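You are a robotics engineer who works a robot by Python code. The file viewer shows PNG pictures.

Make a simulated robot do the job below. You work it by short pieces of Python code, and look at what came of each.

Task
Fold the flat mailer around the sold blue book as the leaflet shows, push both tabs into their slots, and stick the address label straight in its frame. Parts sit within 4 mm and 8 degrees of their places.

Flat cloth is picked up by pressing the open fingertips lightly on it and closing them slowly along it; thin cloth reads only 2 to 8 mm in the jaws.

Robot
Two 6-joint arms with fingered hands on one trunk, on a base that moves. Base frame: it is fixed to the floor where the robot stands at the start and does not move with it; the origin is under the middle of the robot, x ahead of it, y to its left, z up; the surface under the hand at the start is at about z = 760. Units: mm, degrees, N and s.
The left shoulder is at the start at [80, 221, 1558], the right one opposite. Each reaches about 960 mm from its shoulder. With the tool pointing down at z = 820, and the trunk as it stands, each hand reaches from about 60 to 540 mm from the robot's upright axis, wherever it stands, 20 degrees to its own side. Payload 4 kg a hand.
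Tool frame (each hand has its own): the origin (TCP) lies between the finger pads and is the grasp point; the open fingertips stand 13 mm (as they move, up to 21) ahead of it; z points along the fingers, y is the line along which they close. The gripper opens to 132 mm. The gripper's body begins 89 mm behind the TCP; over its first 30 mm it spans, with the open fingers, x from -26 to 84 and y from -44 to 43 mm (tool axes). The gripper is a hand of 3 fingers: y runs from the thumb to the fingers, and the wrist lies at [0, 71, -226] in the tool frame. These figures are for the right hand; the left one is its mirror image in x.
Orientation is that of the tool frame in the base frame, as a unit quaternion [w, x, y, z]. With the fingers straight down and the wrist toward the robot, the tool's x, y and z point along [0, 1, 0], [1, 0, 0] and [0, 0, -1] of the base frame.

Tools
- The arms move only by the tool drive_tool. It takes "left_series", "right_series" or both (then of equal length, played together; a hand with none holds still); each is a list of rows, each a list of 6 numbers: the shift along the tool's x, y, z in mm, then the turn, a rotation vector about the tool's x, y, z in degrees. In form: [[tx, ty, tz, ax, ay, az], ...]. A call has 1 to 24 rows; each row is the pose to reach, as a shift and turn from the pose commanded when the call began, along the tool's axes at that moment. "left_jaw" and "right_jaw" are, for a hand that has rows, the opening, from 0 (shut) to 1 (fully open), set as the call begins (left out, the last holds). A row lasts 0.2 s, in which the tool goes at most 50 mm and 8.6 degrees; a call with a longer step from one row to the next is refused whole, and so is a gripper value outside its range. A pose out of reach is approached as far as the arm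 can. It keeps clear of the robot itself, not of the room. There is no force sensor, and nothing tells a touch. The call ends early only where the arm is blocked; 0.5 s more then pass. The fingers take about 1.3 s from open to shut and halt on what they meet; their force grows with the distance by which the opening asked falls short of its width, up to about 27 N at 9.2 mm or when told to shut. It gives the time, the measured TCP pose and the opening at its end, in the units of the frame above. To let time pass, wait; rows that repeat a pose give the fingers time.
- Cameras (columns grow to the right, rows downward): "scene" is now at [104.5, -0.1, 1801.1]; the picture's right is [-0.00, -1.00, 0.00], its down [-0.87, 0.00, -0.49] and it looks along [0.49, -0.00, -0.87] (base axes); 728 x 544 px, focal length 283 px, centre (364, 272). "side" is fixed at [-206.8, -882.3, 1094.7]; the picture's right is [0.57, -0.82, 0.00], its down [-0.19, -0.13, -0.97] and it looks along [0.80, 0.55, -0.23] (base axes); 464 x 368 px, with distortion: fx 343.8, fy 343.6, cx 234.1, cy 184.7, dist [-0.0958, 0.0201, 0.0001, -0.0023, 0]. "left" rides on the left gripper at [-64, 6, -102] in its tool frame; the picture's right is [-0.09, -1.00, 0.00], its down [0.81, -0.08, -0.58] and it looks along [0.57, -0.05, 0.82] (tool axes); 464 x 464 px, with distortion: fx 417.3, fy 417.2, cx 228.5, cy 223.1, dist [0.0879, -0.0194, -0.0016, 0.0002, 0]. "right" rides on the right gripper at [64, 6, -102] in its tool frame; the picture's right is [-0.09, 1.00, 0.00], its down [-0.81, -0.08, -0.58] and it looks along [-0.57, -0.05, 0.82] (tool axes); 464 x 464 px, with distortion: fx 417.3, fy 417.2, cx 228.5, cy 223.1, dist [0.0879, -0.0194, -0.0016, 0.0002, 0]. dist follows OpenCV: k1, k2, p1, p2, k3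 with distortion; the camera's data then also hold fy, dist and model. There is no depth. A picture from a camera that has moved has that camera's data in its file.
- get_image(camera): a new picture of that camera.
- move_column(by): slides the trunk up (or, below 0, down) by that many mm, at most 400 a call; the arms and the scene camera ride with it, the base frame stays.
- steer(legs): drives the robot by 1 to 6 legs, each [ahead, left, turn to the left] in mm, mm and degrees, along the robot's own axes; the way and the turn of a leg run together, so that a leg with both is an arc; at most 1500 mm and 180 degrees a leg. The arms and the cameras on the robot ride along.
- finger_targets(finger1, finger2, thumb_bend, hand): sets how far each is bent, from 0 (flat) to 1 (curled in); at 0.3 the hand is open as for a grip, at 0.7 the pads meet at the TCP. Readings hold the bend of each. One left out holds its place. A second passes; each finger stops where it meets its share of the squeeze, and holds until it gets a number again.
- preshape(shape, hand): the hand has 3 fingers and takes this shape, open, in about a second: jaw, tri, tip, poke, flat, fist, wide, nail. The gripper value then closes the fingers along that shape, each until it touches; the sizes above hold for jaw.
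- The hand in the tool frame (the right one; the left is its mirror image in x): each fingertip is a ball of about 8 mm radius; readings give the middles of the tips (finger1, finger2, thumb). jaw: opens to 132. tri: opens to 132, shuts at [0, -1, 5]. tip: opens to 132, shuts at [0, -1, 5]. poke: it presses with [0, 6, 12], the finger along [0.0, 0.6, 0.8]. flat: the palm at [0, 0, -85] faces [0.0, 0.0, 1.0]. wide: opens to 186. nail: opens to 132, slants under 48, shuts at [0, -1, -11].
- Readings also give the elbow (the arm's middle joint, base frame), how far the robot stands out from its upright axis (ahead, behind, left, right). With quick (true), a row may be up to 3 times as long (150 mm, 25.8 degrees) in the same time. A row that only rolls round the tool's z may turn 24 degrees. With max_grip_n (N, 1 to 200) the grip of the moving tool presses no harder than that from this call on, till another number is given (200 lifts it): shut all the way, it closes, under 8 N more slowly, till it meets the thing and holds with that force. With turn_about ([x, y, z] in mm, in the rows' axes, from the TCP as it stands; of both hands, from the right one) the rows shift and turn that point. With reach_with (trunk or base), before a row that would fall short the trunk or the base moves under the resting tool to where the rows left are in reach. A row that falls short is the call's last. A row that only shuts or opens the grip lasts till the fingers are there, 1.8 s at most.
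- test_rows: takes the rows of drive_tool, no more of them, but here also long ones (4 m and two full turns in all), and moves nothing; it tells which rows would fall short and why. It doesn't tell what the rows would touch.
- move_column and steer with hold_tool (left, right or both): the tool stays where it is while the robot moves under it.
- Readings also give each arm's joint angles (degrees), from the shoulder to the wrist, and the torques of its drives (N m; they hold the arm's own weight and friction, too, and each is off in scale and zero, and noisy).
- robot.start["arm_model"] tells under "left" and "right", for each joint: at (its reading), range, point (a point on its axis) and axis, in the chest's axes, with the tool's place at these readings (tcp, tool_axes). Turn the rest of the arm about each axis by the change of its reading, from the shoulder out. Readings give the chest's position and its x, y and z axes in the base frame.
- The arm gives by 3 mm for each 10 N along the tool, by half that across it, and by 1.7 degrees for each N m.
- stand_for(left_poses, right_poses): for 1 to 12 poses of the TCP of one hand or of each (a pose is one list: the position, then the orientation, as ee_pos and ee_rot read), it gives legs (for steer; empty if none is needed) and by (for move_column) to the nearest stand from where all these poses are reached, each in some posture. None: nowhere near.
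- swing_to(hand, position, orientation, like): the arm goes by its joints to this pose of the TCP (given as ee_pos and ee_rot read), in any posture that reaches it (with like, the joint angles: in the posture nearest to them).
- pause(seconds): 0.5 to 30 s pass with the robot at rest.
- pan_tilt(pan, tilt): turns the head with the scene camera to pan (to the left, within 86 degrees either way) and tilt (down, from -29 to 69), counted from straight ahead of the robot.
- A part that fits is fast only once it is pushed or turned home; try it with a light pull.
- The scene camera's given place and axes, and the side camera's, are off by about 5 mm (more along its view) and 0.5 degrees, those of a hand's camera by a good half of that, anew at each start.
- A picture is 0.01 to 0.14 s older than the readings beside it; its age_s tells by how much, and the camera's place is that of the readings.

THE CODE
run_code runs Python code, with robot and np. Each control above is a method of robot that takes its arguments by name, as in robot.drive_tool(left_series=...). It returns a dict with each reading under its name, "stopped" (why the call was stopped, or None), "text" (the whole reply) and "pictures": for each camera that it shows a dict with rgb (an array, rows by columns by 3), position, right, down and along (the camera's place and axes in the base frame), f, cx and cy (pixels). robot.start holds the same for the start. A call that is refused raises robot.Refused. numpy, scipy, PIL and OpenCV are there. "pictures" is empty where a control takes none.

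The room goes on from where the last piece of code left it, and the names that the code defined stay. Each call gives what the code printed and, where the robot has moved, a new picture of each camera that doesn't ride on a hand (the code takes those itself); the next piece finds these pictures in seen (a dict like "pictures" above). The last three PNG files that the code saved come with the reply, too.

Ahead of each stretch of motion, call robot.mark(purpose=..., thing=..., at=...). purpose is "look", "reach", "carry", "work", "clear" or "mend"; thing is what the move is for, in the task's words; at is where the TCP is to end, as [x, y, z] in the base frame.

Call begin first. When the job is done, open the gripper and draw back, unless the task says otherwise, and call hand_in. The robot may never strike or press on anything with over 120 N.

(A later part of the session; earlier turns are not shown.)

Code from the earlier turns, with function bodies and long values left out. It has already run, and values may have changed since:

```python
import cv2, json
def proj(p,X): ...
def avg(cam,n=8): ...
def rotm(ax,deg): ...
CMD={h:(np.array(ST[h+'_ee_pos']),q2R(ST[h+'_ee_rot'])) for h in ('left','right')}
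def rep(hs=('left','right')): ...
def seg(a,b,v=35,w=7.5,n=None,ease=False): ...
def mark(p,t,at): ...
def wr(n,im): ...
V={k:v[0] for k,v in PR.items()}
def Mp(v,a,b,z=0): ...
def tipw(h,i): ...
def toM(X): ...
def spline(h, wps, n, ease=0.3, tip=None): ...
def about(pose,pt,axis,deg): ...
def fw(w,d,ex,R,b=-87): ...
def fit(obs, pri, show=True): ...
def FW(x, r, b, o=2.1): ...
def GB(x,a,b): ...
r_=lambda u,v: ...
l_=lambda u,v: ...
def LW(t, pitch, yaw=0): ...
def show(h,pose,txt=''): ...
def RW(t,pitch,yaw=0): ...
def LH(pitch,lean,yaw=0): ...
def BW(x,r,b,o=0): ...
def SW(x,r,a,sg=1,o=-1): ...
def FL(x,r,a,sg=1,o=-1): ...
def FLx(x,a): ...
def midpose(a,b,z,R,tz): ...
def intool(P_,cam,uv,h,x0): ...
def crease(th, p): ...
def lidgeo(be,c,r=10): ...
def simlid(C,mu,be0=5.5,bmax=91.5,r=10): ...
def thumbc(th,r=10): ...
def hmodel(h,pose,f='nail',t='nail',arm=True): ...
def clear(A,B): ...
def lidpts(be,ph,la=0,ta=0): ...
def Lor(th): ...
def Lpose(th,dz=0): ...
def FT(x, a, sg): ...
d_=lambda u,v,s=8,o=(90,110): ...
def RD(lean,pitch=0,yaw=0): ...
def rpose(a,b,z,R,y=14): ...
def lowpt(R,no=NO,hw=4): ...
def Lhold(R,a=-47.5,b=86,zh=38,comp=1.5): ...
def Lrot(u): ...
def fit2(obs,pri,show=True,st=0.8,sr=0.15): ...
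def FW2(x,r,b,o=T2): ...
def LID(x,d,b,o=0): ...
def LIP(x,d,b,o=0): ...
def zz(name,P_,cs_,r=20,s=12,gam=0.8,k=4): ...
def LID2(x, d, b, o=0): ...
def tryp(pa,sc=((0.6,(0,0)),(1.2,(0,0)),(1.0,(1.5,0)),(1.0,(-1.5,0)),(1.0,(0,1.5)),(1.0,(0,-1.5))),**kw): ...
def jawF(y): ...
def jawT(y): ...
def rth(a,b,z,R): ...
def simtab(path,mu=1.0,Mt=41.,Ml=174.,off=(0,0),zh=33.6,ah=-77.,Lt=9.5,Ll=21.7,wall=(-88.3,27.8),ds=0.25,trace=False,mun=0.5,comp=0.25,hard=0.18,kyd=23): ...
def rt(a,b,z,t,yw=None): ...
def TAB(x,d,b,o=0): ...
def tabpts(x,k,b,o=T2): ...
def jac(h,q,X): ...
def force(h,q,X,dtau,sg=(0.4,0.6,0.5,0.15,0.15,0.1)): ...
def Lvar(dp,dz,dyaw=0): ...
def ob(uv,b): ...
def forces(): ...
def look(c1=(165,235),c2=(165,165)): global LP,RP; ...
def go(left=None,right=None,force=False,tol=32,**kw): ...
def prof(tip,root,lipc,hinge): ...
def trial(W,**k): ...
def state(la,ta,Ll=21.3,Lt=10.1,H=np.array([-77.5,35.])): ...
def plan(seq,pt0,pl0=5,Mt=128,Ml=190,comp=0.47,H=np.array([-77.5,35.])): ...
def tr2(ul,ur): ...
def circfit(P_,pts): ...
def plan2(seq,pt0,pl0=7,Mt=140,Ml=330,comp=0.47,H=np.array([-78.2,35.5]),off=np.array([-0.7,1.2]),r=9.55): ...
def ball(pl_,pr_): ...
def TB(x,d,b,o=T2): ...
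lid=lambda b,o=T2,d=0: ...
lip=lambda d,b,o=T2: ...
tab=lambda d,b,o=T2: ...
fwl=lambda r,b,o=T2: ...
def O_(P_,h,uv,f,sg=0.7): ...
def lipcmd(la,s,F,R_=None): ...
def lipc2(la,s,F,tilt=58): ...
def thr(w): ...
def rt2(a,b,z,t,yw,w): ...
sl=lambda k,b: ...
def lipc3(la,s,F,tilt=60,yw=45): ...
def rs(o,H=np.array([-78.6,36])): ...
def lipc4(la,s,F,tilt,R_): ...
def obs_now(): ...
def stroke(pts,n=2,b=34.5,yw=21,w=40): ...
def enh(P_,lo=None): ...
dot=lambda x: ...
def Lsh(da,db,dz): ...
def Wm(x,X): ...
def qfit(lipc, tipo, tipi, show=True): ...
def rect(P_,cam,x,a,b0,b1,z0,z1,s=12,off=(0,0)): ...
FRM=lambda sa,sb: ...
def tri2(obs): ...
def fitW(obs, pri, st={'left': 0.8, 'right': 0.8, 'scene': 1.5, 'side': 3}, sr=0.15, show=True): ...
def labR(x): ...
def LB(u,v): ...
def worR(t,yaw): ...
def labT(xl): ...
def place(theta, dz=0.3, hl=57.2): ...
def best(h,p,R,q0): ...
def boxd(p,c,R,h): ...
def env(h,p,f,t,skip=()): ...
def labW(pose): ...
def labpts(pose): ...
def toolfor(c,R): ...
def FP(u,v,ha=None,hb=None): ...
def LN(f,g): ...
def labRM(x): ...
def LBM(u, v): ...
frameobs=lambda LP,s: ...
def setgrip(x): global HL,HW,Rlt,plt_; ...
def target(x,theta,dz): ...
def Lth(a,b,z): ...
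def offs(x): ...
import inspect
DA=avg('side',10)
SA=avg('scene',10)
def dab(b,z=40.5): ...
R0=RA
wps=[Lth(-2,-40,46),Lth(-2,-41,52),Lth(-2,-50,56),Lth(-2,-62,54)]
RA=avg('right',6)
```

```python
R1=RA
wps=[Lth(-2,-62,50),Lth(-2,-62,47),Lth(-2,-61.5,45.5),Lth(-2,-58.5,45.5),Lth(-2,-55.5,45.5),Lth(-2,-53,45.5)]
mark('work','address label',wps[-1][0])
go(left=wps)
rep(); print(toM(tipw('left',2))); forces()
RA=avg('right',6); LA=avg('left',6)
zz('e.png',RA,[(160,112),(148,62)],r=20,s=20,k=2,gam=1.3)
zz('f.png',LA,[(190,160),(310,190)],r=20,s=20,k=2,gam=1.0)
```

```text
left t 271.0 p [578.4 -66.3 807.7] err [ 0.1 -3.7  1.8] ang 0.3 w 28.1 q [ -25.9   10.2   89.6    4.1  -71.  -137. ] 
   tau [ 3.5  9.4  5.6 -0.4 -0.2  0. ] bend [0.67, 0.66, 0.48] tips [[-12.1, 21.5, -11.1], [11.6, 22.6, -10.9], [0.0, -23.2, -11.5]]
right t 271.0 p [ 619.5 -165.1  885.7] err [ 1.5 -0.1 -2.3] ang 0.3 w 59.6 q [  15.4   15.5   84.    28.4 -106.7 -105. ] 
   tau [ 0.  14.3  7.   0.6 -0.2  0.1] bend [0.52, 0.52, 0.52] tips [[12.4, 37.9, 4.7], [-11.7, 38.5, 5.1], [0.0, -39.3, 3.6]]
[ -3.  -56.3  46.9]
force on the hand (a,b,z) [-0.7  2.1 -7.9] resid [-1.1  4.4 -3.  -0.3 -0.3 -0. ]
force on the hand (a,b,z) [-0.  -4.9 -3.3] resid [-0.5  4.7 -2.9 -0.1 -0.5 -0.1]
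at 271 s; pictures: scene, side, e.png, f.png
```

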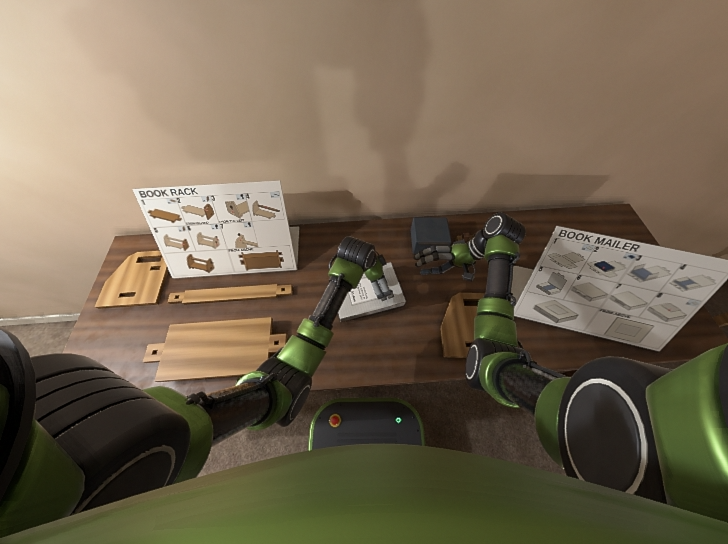

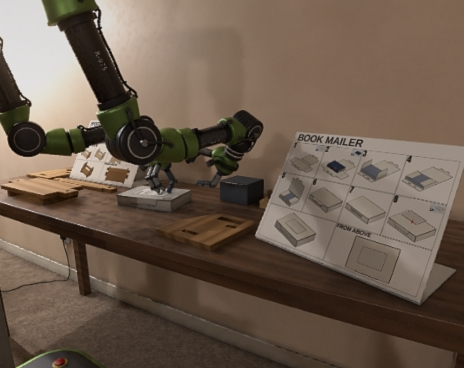

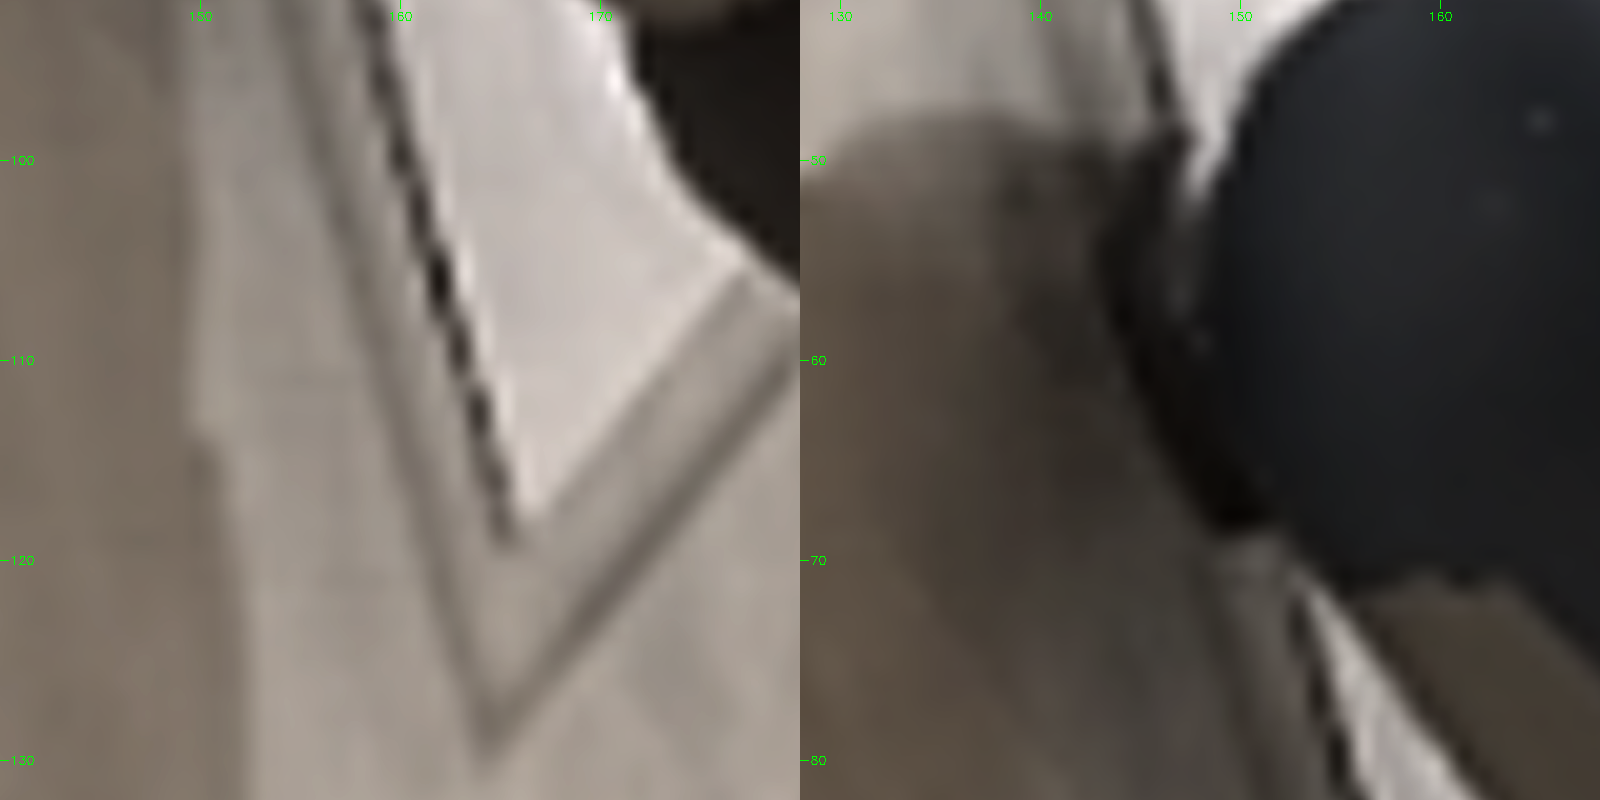

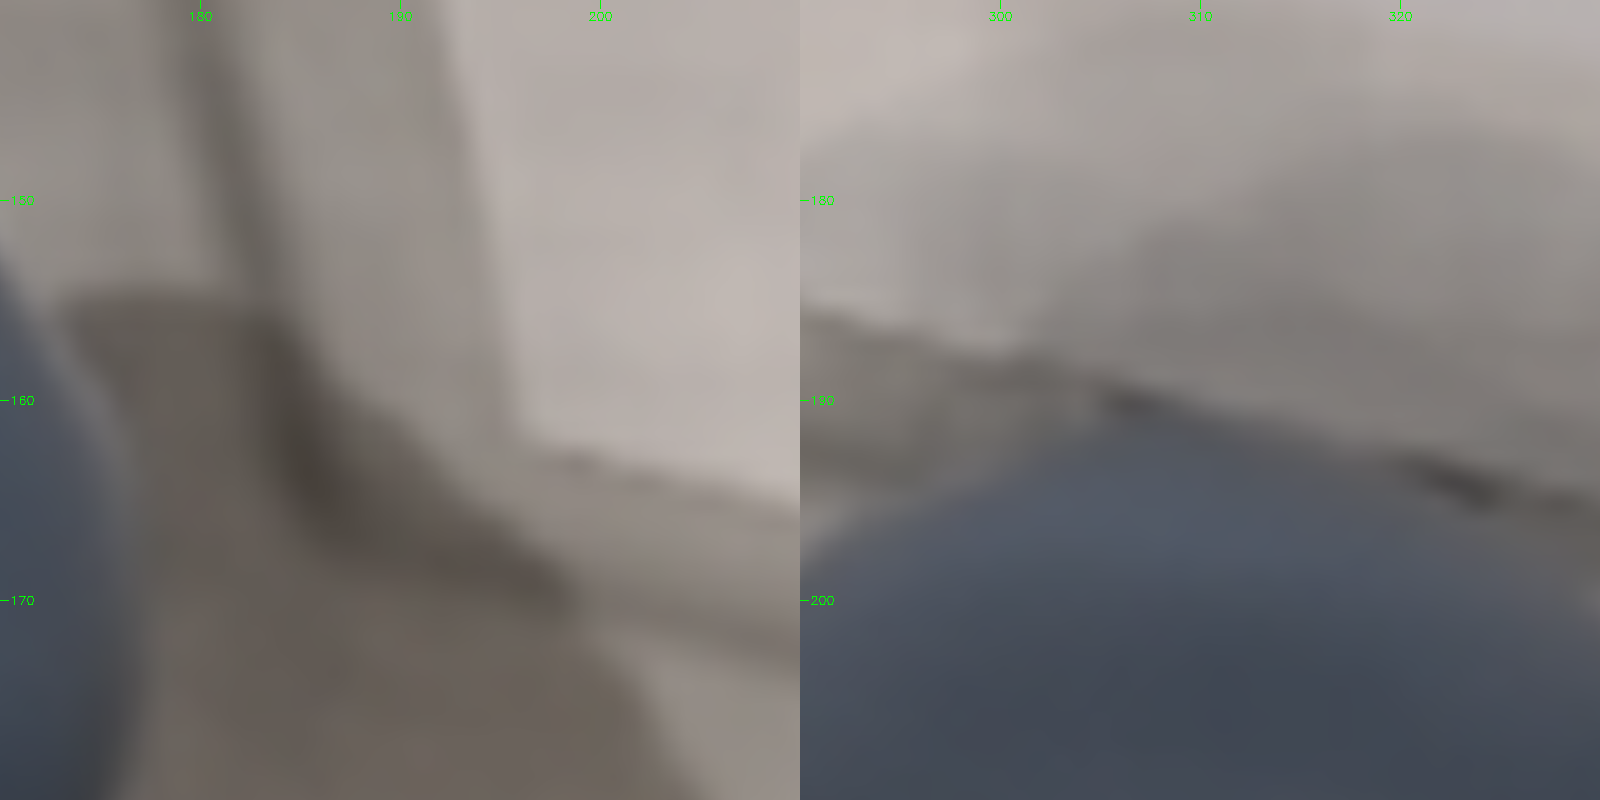

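```python
def shift(A,B,box):
    x0,y0,x1,y1=box
    a=cv2.GaussianBlur(np.asarray(A['rgb'],np.float32).mean(2),(0,0),0.8); b=cv2.GaussianBlur(np.asarray(B['rgb'],np.float32).mean(2),(0,0),0.8)
    w=np.array([[1,0,x0],[0,1,y0]],np.float32)
    cc,w=cv2.findTransformECC(a[y0:y1,x0:x1].copy(),b,w,cv2.MOTION_TRANSLATION,(3,200,1e-6),None,1)
    return round(cc,3),np.round(w[:,2]-[x0,y0],2)
for n,b in dict(lidcorner=(130,200,156,226),text=(170,128,190,152),labeltext=(195,10,215,55),farframe=(224,30,238,52),printer=(100,410,135,440)).items():
    try: print(n,shift(R1,RA,b),shift(R0,R1,b))
    except Exception as e: print(n,'fail')
print(R1['position'],RA['position'])
zz('e.png',R1,[(165,122),(143,212)],r=12,s=30,k=2,gam=1.3)
zz('f.png',RA,[(165,122),(143,212)],r=12,s=30,k=2,gam=1.3)
```

```text
lidcorner (0.999, array([ 0.8, -0.9])) (0.999, array([ 0.2, -0.4]))
text (0.975, array([ 0.7, -0.7])) (0.987, array([ 0.1, -0.4]))
labeltext (0.914, array([ 0.8, -0.3])) (0.949, array([ 0. , -0.5]))
farframe (0.985, array([ 0.5, -0.3])) (0.994, array([ 0.2, -0.5]))
printer (0.995, array([0.4, 0.1])) (0.997, array([ 0.2, -0.4]))
[ 565.2 -265.1  927.8] [ 565.1 -265.5  927.6]
at 271 s; pictures: e.png, f.png
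```

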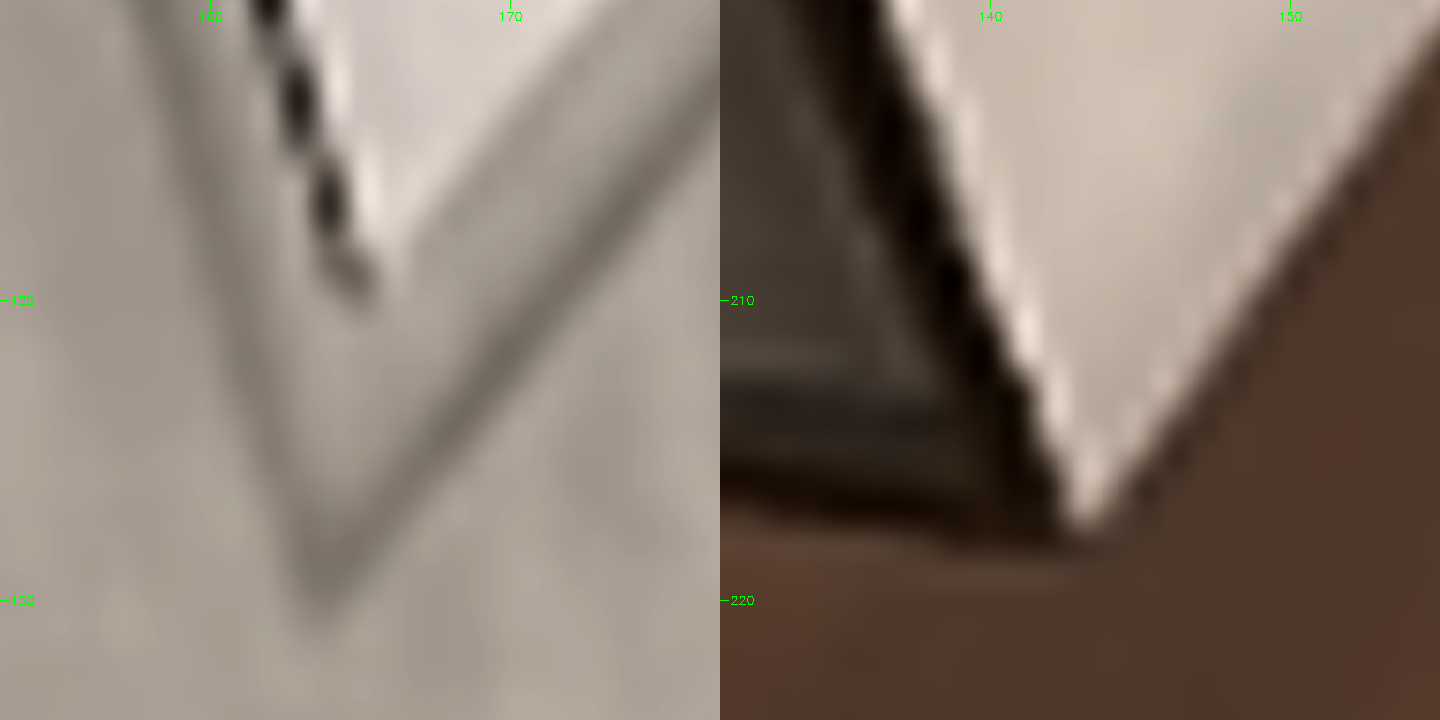

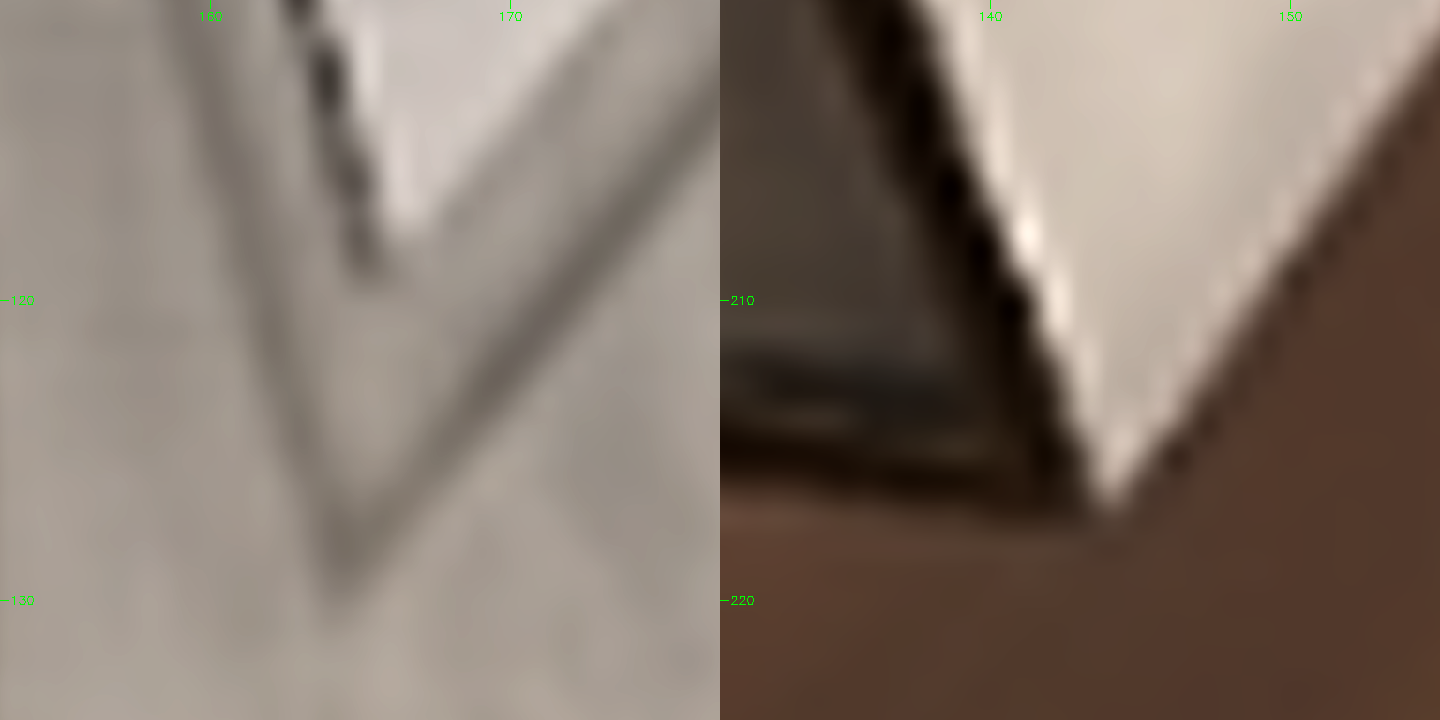

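```python
R2=RA;L2=LA
T=Lth(-2,-50.8,45.5)
mark('work','address label',T[0])
go(left=seg(CMD['left'],T,n=2))
rep(); print(toM(tipw('left',2))); forces()
RA=avg('right',6); LA=avg('left',6)
for n,b in dict(lidcorner=(130,200,156,226),text=(170,128,190,152),labeltext=(195,10,215,55),farframe=(224,30,238,52),printer=(100,410,135,440)).items():
    try: print(n,shift(R2,RA,b))
    except Exception as e: print(n,'fail')
zz('e.png',RA,[(165,122),(148,60)],r=12,s=30,k=2,gam=1.3)
zz('f.png',LA,[(190,160),(310,190)],r=20,s=20,k=2,gam=1.0)
```

```text
left t 271.8 p [578.1 -63.8 807.7] err [ 0.4 -3.3  1.8] ang 0.4 w 28.2 q [ -25.6   10.1   89.8    4.4  -71.1 -137.3] 
   tau [ 3.7  9.9  5.5 -0.6 -0.   0. ] bend [0.67, 0.66, 0.48] tips [[-12.1, 21.5, -11.1], [11.6, 22.6, -10.9], [0.0, -23.2, -11.5]]
right t 271.8 p [ 619.4 -165.   885.7] err [ 1.4  0.  -2.3] ang 0.3 w 59.6 q [  15.4   15.5   84.    28.4 -106.7 -105. ] 
   tau [ 0.3 14.1  6.8  0.6 -0.3  0.1] bend [0.52, 0.52, 0.52] tips [[12.4, 37.9, 4.7], [-11.7, 38.5, 5.1], [0.0, -39.3, 3.6]]
[ -2.6 -53.8  46.8]
force on the hand (a,b,z) [-0.3  2.3 -7.8] resid [-1.   4.3 -3.1 -0.3 -0.3 -0. ]
force on the hand (a,b,z) [-1.2 -4.5 -2.7] resid [-0.6  4.9 -3.  -0.2 -0.5 -0.1]
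lidcorner (0.998, array([ 2. , -2.4]))
text (0.988, array([ 1.5, -1.8]))
labeltext (0.89, array([ 1.4, -0.8]))
farframe (0.988, array([ 1.2, -1.1]))
printer (0.998, array([0.1, 0. ]))
at 272 s; pictures: scene, side, e.png, f.png
```

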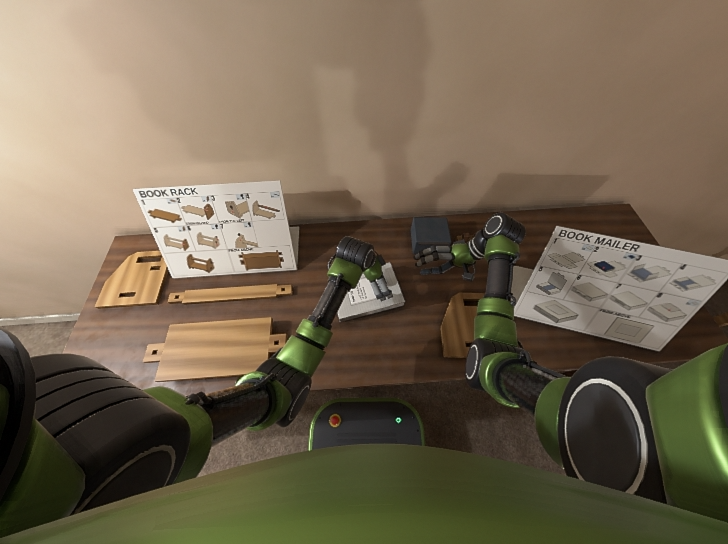

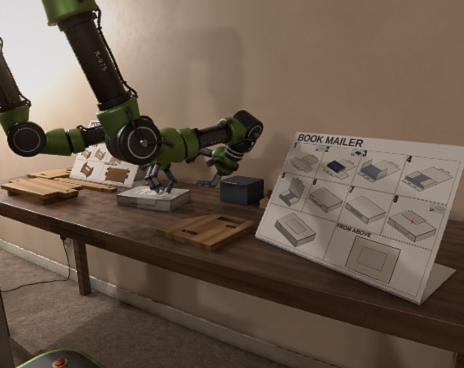

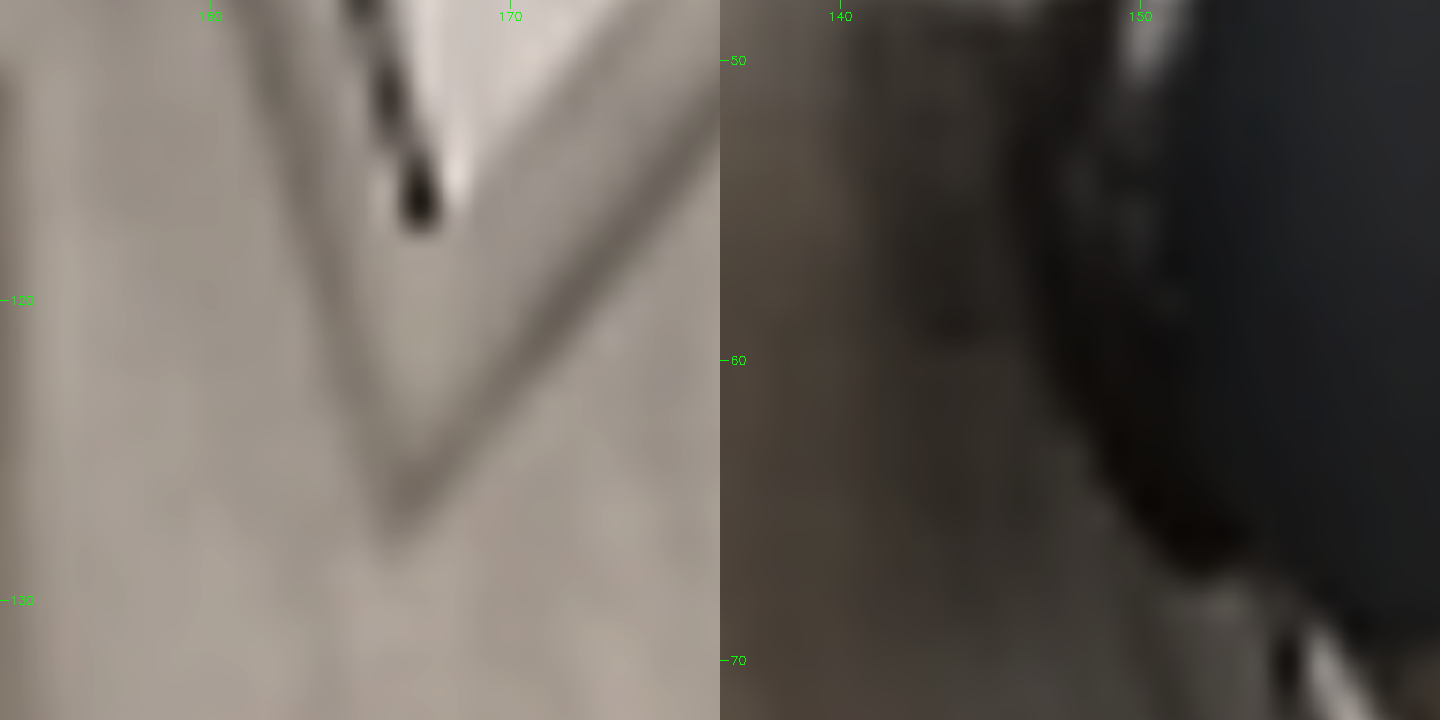

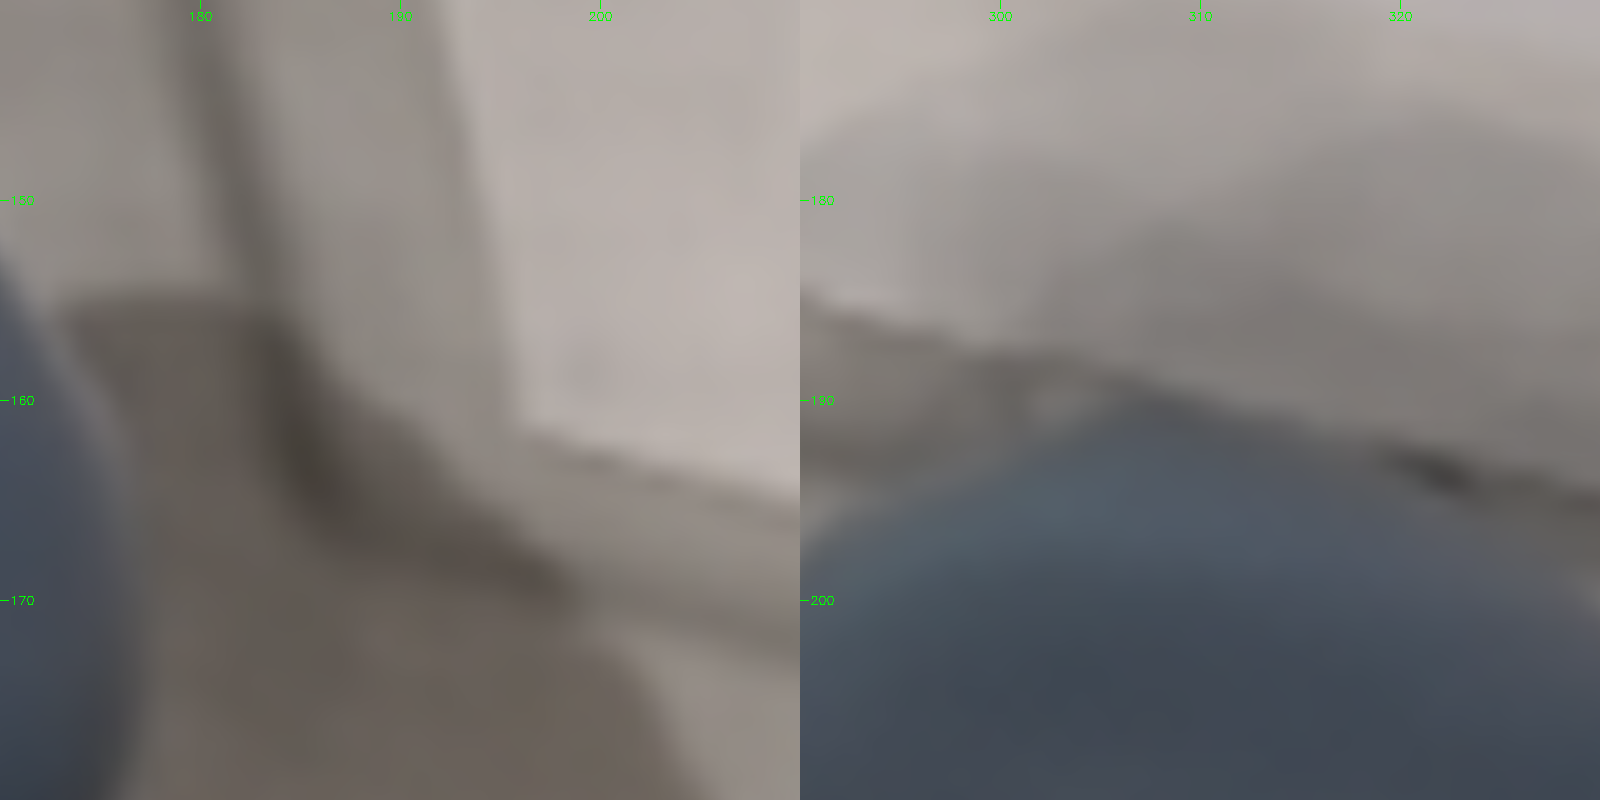

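```python
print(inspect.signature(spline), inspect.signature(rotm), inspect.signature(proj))
from scipy.spatial.transform import Rotation as Rot
def Rz(d): return Rot.from_euler('z',d,degrees=True).as_matrix()
def campose(h,pose):
    p,R=pose; s=-1 if h=='left' else 1
    c=p+R@np.array([64*s,6,-102]); al=R@np.array([-0.57*s,-0.05,0.82]); rt=R@np.array([-0.09,1.0*s,0]); dn=R@np.array([-0.81*s,-0.08,-0.58])
    return c,rt,dn,al
def pj(h,pose,X):
    c,rt,dn,al=campose(h,pose); d=X-c
    return np.round([228.5+417*d@rt/(d@al),223+417*d@dn/(d@al),d@al])
L1=Lth(-2,-50,105)
L2_=(np.array([440,130,960.]),Rz(20)@CMD['left'][1])
R2_=(np.array([470,-230,950.]),Rz(-15)@CMD['right'][1])
for h,P_ in (('left',L2_),('right',R2_)):
    print(h,campose(h,P_)[0],campose(h,P_)[3])
    for ab in [(-77,105,37),(-77,-105,37),(-77,0,0),(71,105,37),(71,-105,37),(0,0,37)]:
        print(ab,pj(h,P_,Mp(V,*ab)))
def rows_(h,wps):
    p0,R0_=CMD[h]
    return [list(R0_.T@(p-p0))+list(Rot.from_matrix(R0_.T@R).as_rotvec(degrees=True)) for p,R in wps]
r=robot.test_rows(left_series=rows_('left',[L1,L2_]),right_series=rows_('right',[CMD['right'],R2_]))
print(r['text'])
```

```text
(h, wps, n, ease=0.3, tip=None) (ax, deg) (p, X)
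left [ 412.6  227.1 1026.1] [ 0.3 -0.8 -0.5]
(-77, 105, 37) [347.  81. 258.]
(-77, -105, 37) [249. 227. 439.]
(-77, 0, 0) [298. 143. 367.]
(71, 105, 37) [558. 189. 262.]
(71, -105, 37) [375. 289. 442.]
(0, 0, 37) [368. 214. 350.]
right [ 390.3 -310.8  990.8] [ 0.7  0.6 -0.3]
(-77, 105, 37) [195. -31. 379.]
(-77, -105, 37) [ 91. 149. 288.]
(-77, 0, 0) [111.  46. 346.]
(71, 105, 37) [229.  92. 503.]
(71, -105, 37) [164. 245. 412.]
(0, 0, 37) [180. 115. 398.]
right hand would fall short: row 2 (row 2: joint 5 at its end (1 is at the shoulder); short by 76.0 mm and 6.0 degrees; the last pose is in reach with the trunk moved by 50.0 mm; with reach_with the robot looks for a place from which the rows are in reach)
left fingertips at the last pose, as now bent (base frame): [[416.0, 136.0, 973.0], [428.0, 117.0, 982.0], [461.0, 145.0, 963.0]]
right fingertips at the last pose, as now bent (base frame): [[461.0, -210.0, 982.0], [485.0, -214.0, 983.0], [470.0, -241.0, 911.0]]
at 272 s; pictures: scene, side
```

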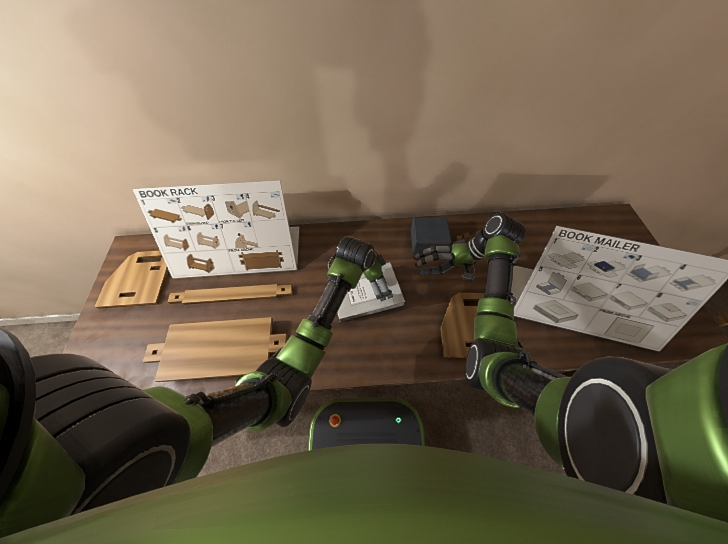

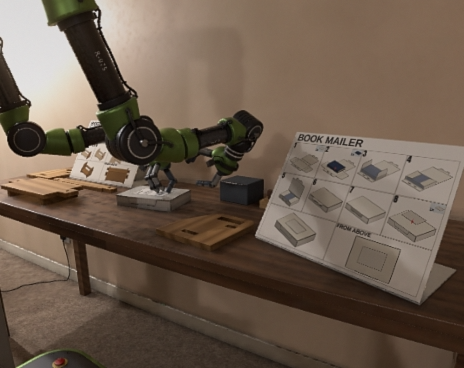

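```python
def Rax(ax,d): return Rot.from_rotvec(np.asarray(ax,float)/np.linalg.norm(ax)*d,degrees=True).as_matrix()
for p,yaw in [((380,50,940),35),((390,70,940),30),((400,60,930),40),((420,80,940),30)]:
    P_=(np.array(p,float),Rz(yaw)@CMD['left'][1])
    r=robot.test_rows(left_series=rows_('left',[L1,P_]))
    print(p,yaw,r['text'].split('\n')[0][:200]); print('   ',pj('left',P_,Mp(V,-77,0,15)),pj('left',P_,Mp(V,0,0,37)))
for p,yaw,pit in [((490,-230,940),-30,15),((480,-220,930),-35,25),((520,-230,950),-25,20),((460,-200,920),-40,25)]:
    Rr=CMD['right'][1]; Rr=Rz(yaw)@Rax(np.cross([0,0,1],Rr[:,2]),pit)@Rr
    P_=(np.array(p,float),Rr)
    r=robot.test_rows(right_series=rows_('right',[P_]))
    print(p,yaw,pit,Rr[:,2],r['text'].split('\n')[0][:200]); print('   ',pj('right',P_,Mp(V,-77,0,15)),pj('right',P_,Mp(V,0,0,37)))
```

```text
(380, 50, 940) 35 every row is in reach
    [359. 173. 320.] [424. 250. 328.]
(390, 70, 940) 30 every row is in reach
    [347. 174. 325.] [419. 247. 327.]
(400, 60, 930) 40 every row is in reach
    [314. 165. 317.] [374. 244. 330.]
(420, 80, 940) 30 every row is in reach
    [313. 153. 321.] [386. 227. 323.]
(490, -230, 940) -30 15 [ 0.3  0.7 -0.6] right hand would fall short: row 1 (row 1: joint 5 at its end (1 is at the shoulder); short by 41.0 mm and 8.0 degrees; the last pose is in reach with the trunk moved by 50.0 mm; with reach_with the r
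    [204. -68. 294.] [269.  12. 348.]
(480, -220, 930) -35 25 [ 0.3  0.6 -0.7] right hand would fall short: row 1 (row 1: joint 5 at its end (1 is at the shoulder); short by 61.0 mm and 17.0 degrees; the last pose is in reach with the trunk moved by 50.0 mm; with reach_with the 
    [269. -79. 278.] [338.   1. 325.]
(520, -230, 950) -25 20 [ 0.3  0.7 -0.7] right hand would fall short: row 1 (row 1: joint 5 at its end (1 is at the shoulder); short by 61.0 mm and 15.0 degrees; the last pose is in reach with the trunk moved by 50.0 mm; with reach_with the 
    [219. -88. 290.] [281.   4. 340.]
(460, -200, 920) -40 25 [ 0.4  0.6 -0.7] every row is in reach
    [269. -57. 272.] [343.  13. 319.]
at 272 s; pictures: scene, side
```

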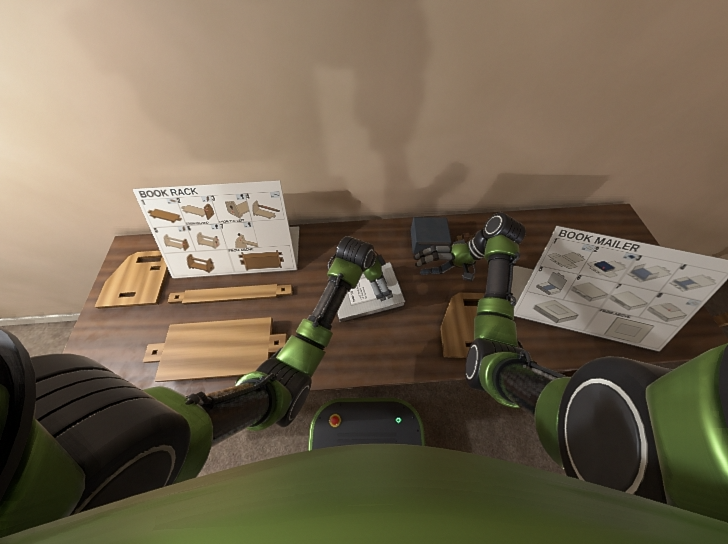

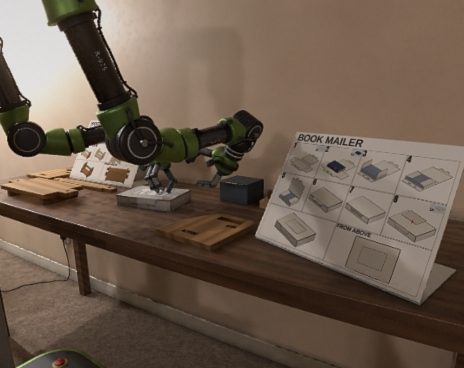

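```python
for p,yaw,pit in [((500,-220,930),-40,0),((480,-230,920),-45,0),((500,-240,940),-50,0),((520,-220,930),-30,0),((480,-220,920),-35,-5)]:
    Rr=CMD['right'][1]; Rr=Rz(yaw)@Rax(np.cross([0,0,1],Rr[:,2]),pit)@Rr
    P_=(np.array(p,float),Rr)
    r=robot.test_rows(right_series=rows_('right',seg(CMD['right'],P_,n=9,ease=True)))
    print(p,yaw,pit,Rr[:,2],r['text'].split('\n')[0][:150]); print('   ',pj('right',P_,Mp(V,-77,0,15)),pj('right',P_,Mp(V,0,0,37)))
```

```text
(500, -220, 930) -40 0 [ 0.5  0.8 -0.4] every row is in reach
    [  80. -134.  241.] [173. -44. 307.]
(480, -230, 920) -45 0 [ 0.6  0.7 -0.4] every row is in reach
    [ 104. -146.  243.] [193. -63. 309.]
(500, -240, 940) -50 0 [ 0.7  0.7 -0.4] every row is in reach
    [  37. -238.  216.] [ 151. -136.  281.]
(520, -220, 930) -30 0 [ 0.4  0.8 -0.4] every row is in reach
    [  92. -105.  253.] [175.  -9. 317.]
(480, -220, 920) -35 -5 [ 0.5  0.8 -0.3] every row is in reach
    [ 91. -66. 266.] [169.  12. 333.]
at 272 s; pictures: scene, side
```

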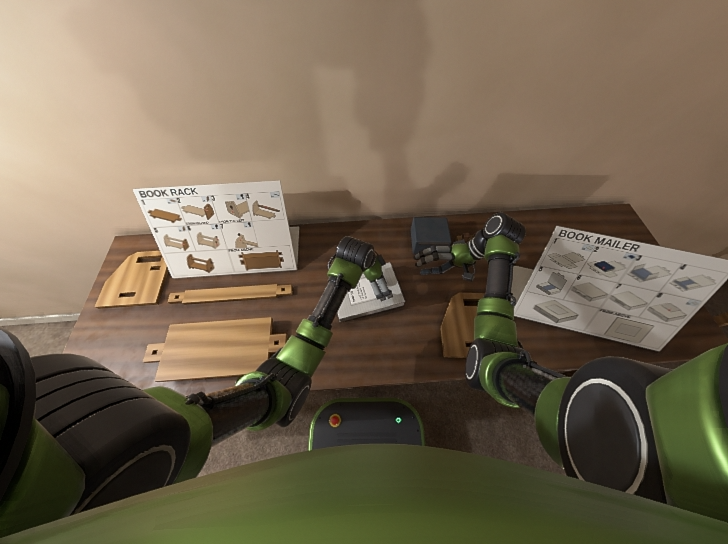

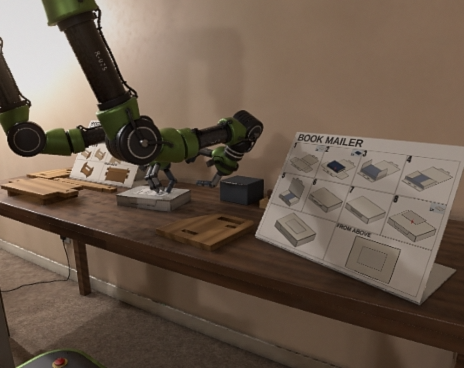

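```python
Lend=(np.array([400,60,935.]),Rz(40)@CMD['left'][1]); Rend=(np.array([500,-220,945.]),Rz(-40)@CMD['right'][1])
mark('clear','mailer',Lend[0])
go(left=[Lth(-2,-55.5,47.5),Lth(-2,-57,56),Lth(-2,-55,76),Lth(-4,-50,100)])
l=spline('left',[(CMD['left'][0]+np.array([-45,35,45]),Rz(10)@CMD['left'][1]),Lend],10)
r_=seg(CMD['right'],Rend,n=len(l),ease=True)
t=robot.test_rows(left_series=rows_('left',l),right_series=rows_('right',r_)); print(t['text'].split('\n')[0])
if t['text'].startswith('every'):
    go(left=l,right=r_,left_jaw=1.0,right_jaw=0.65)
rep()
look((330,200),(200,100))
```

```text
every row is in reach
left t 275.8 p [399.4  57.7 936.8] err [-0.6 -2.3  1.8] ang 0.3 w 131.5 q [-29.7 -23.9 145.  -16.3 -96.6 -98.2] 
   tau [2.9 1.6 6.6 0.2 0.6 0.3] bend [0.3, 0.3, 0.3] tips [[-12.0, 73.8, 5.3], [13.0, 73.2, 5.4], [-0.2, -74.2, 3.6]]
right t 275.8 p [ 499.  -221.1  944. ] err [-1.  -1.1 -1. ] ang 0.1 w 121.3 q [  33.8  -15.3  127.6   30.2 -107.6  -79.3] 
   tau [0.4 3.6 7.3 0.6 0.1 0.1] bend [0.33, 0.33, 0.33] tips [[12.9, 68.0, 5.1], [-12.0, 67.7, 5.9], [-0.5, -69.2, 4.2]]
at 276 s; pictures: scene, side, a.png, b.png
```

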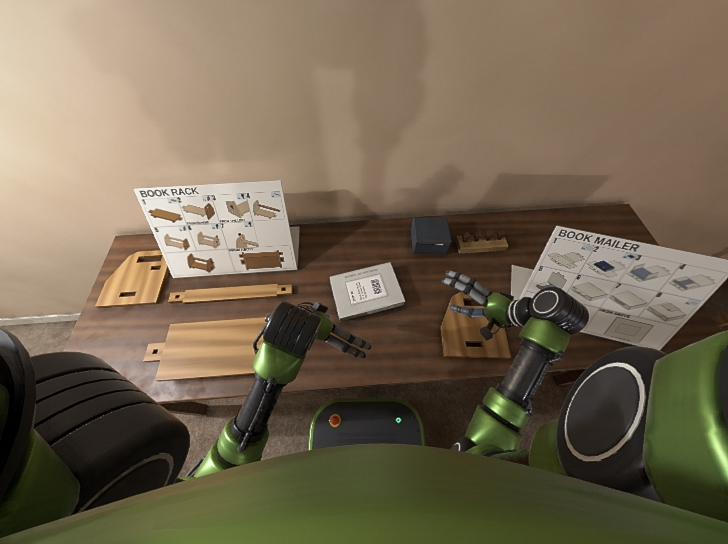

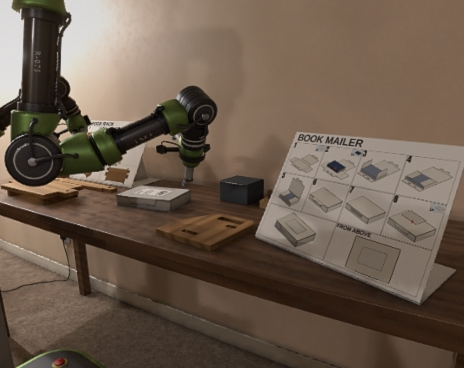

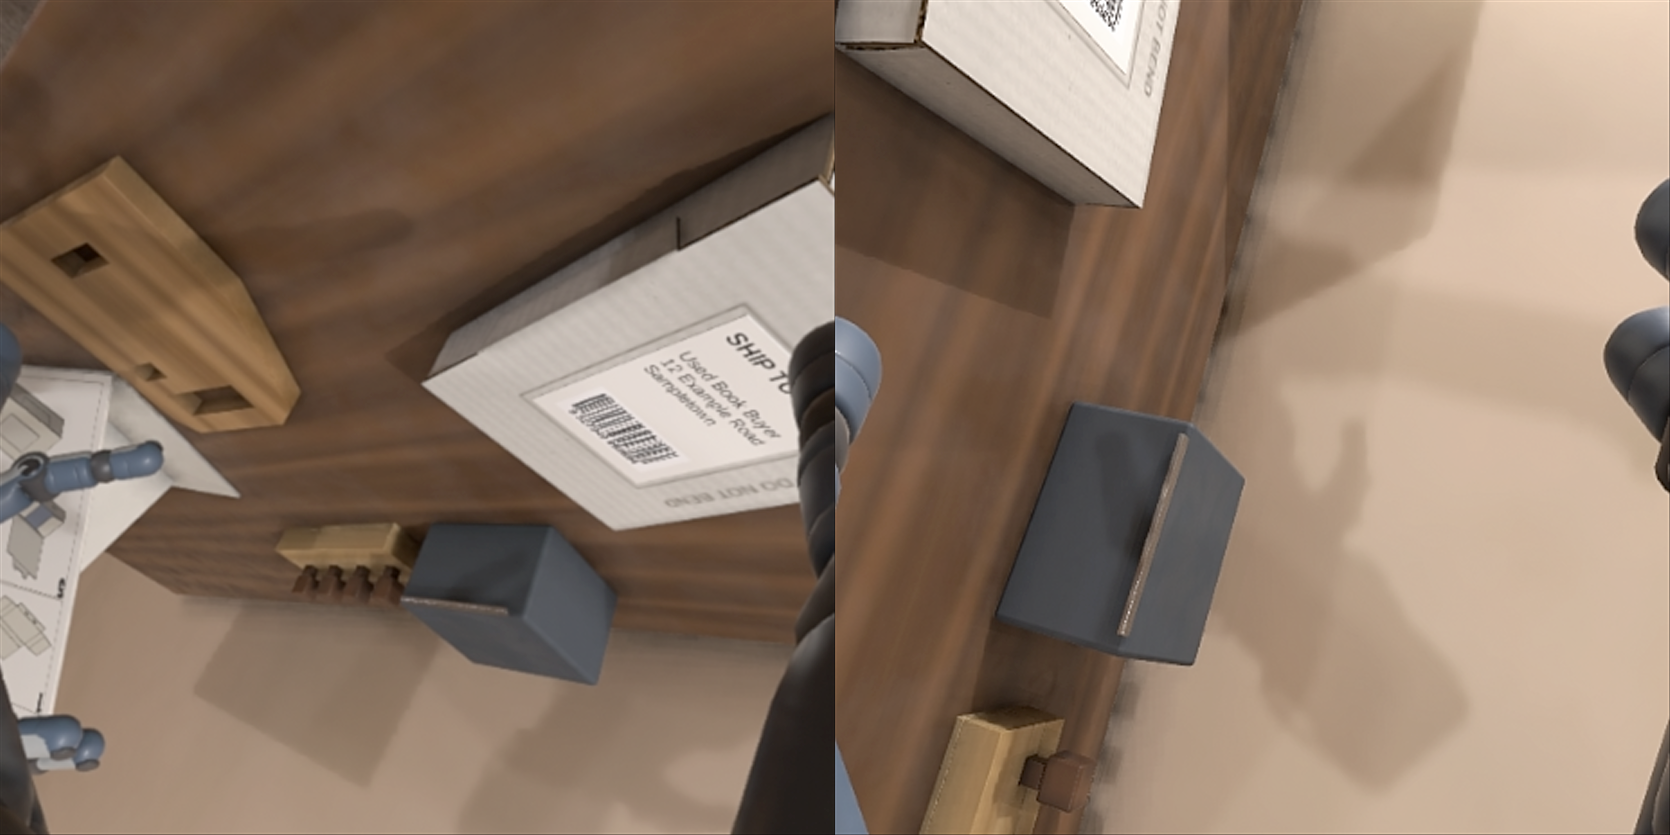

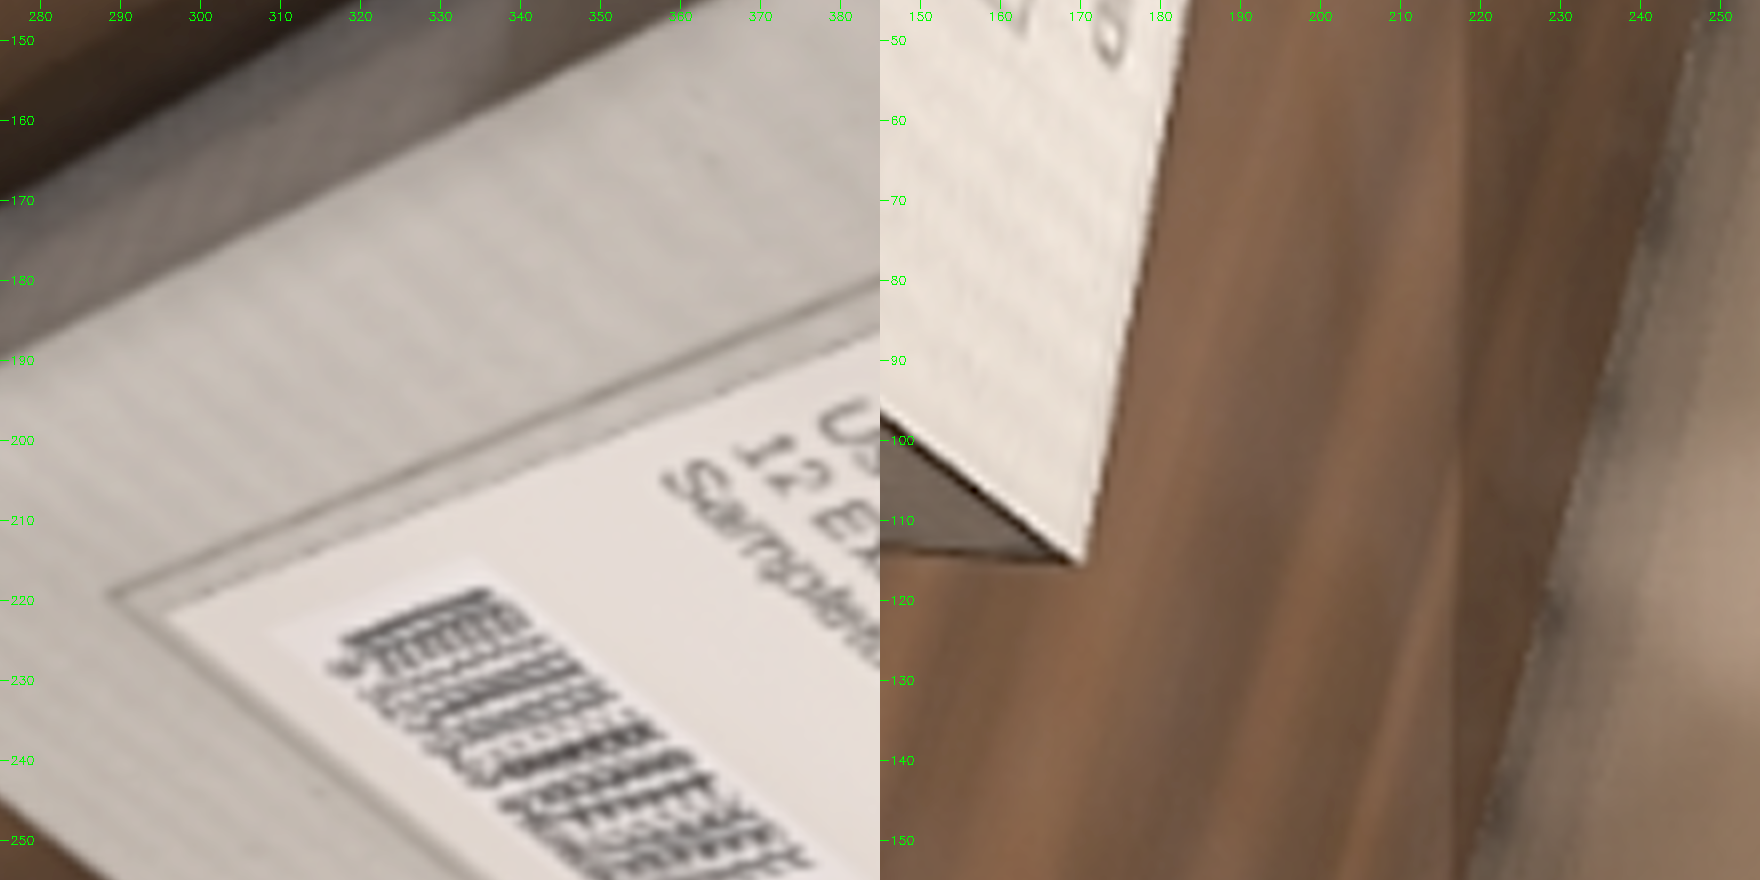

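```python
LA=avg('left',8); SA=avg('scene',8); DA=avg('side',8); RA=avg('right',6)
im=np.asarray(LA['rgb'],np.float32)[40:310,220:464]
im=(255*(np.clip(im,0,255)/255)**0.7).astype(np.uint8)
wr('d.png',cv2.resize(np.ascontiguousarray(im[::-1,::-1]),None,fx=5,fy=5,interpolation=cv2.INTER_CUBIC))
zz('e.png',LA,[(292,220),(415,173),(353,271)],r=14,s=20,k=3,gam=1.4)
a=cv2.resize(np.asarray(DA['rgb'],np.float32)[165:225,105:205],None,fx=9,fy=9,interpolation=cv2.INTER_CUBIC)
b=cv2.resize(np.asarray(SA['rgb'],np.float32)[260:320,320:420],None,fx=9,fy=9,interpolation=cv2.INTER_CUBIC)
wr('f.png',(255*(np.clip(np.hstack([a,b]),0,255)/255)**0.75).astype(np.uint8))
```

```text
at 276 s; pictures: d.png, e.png, f.png
```

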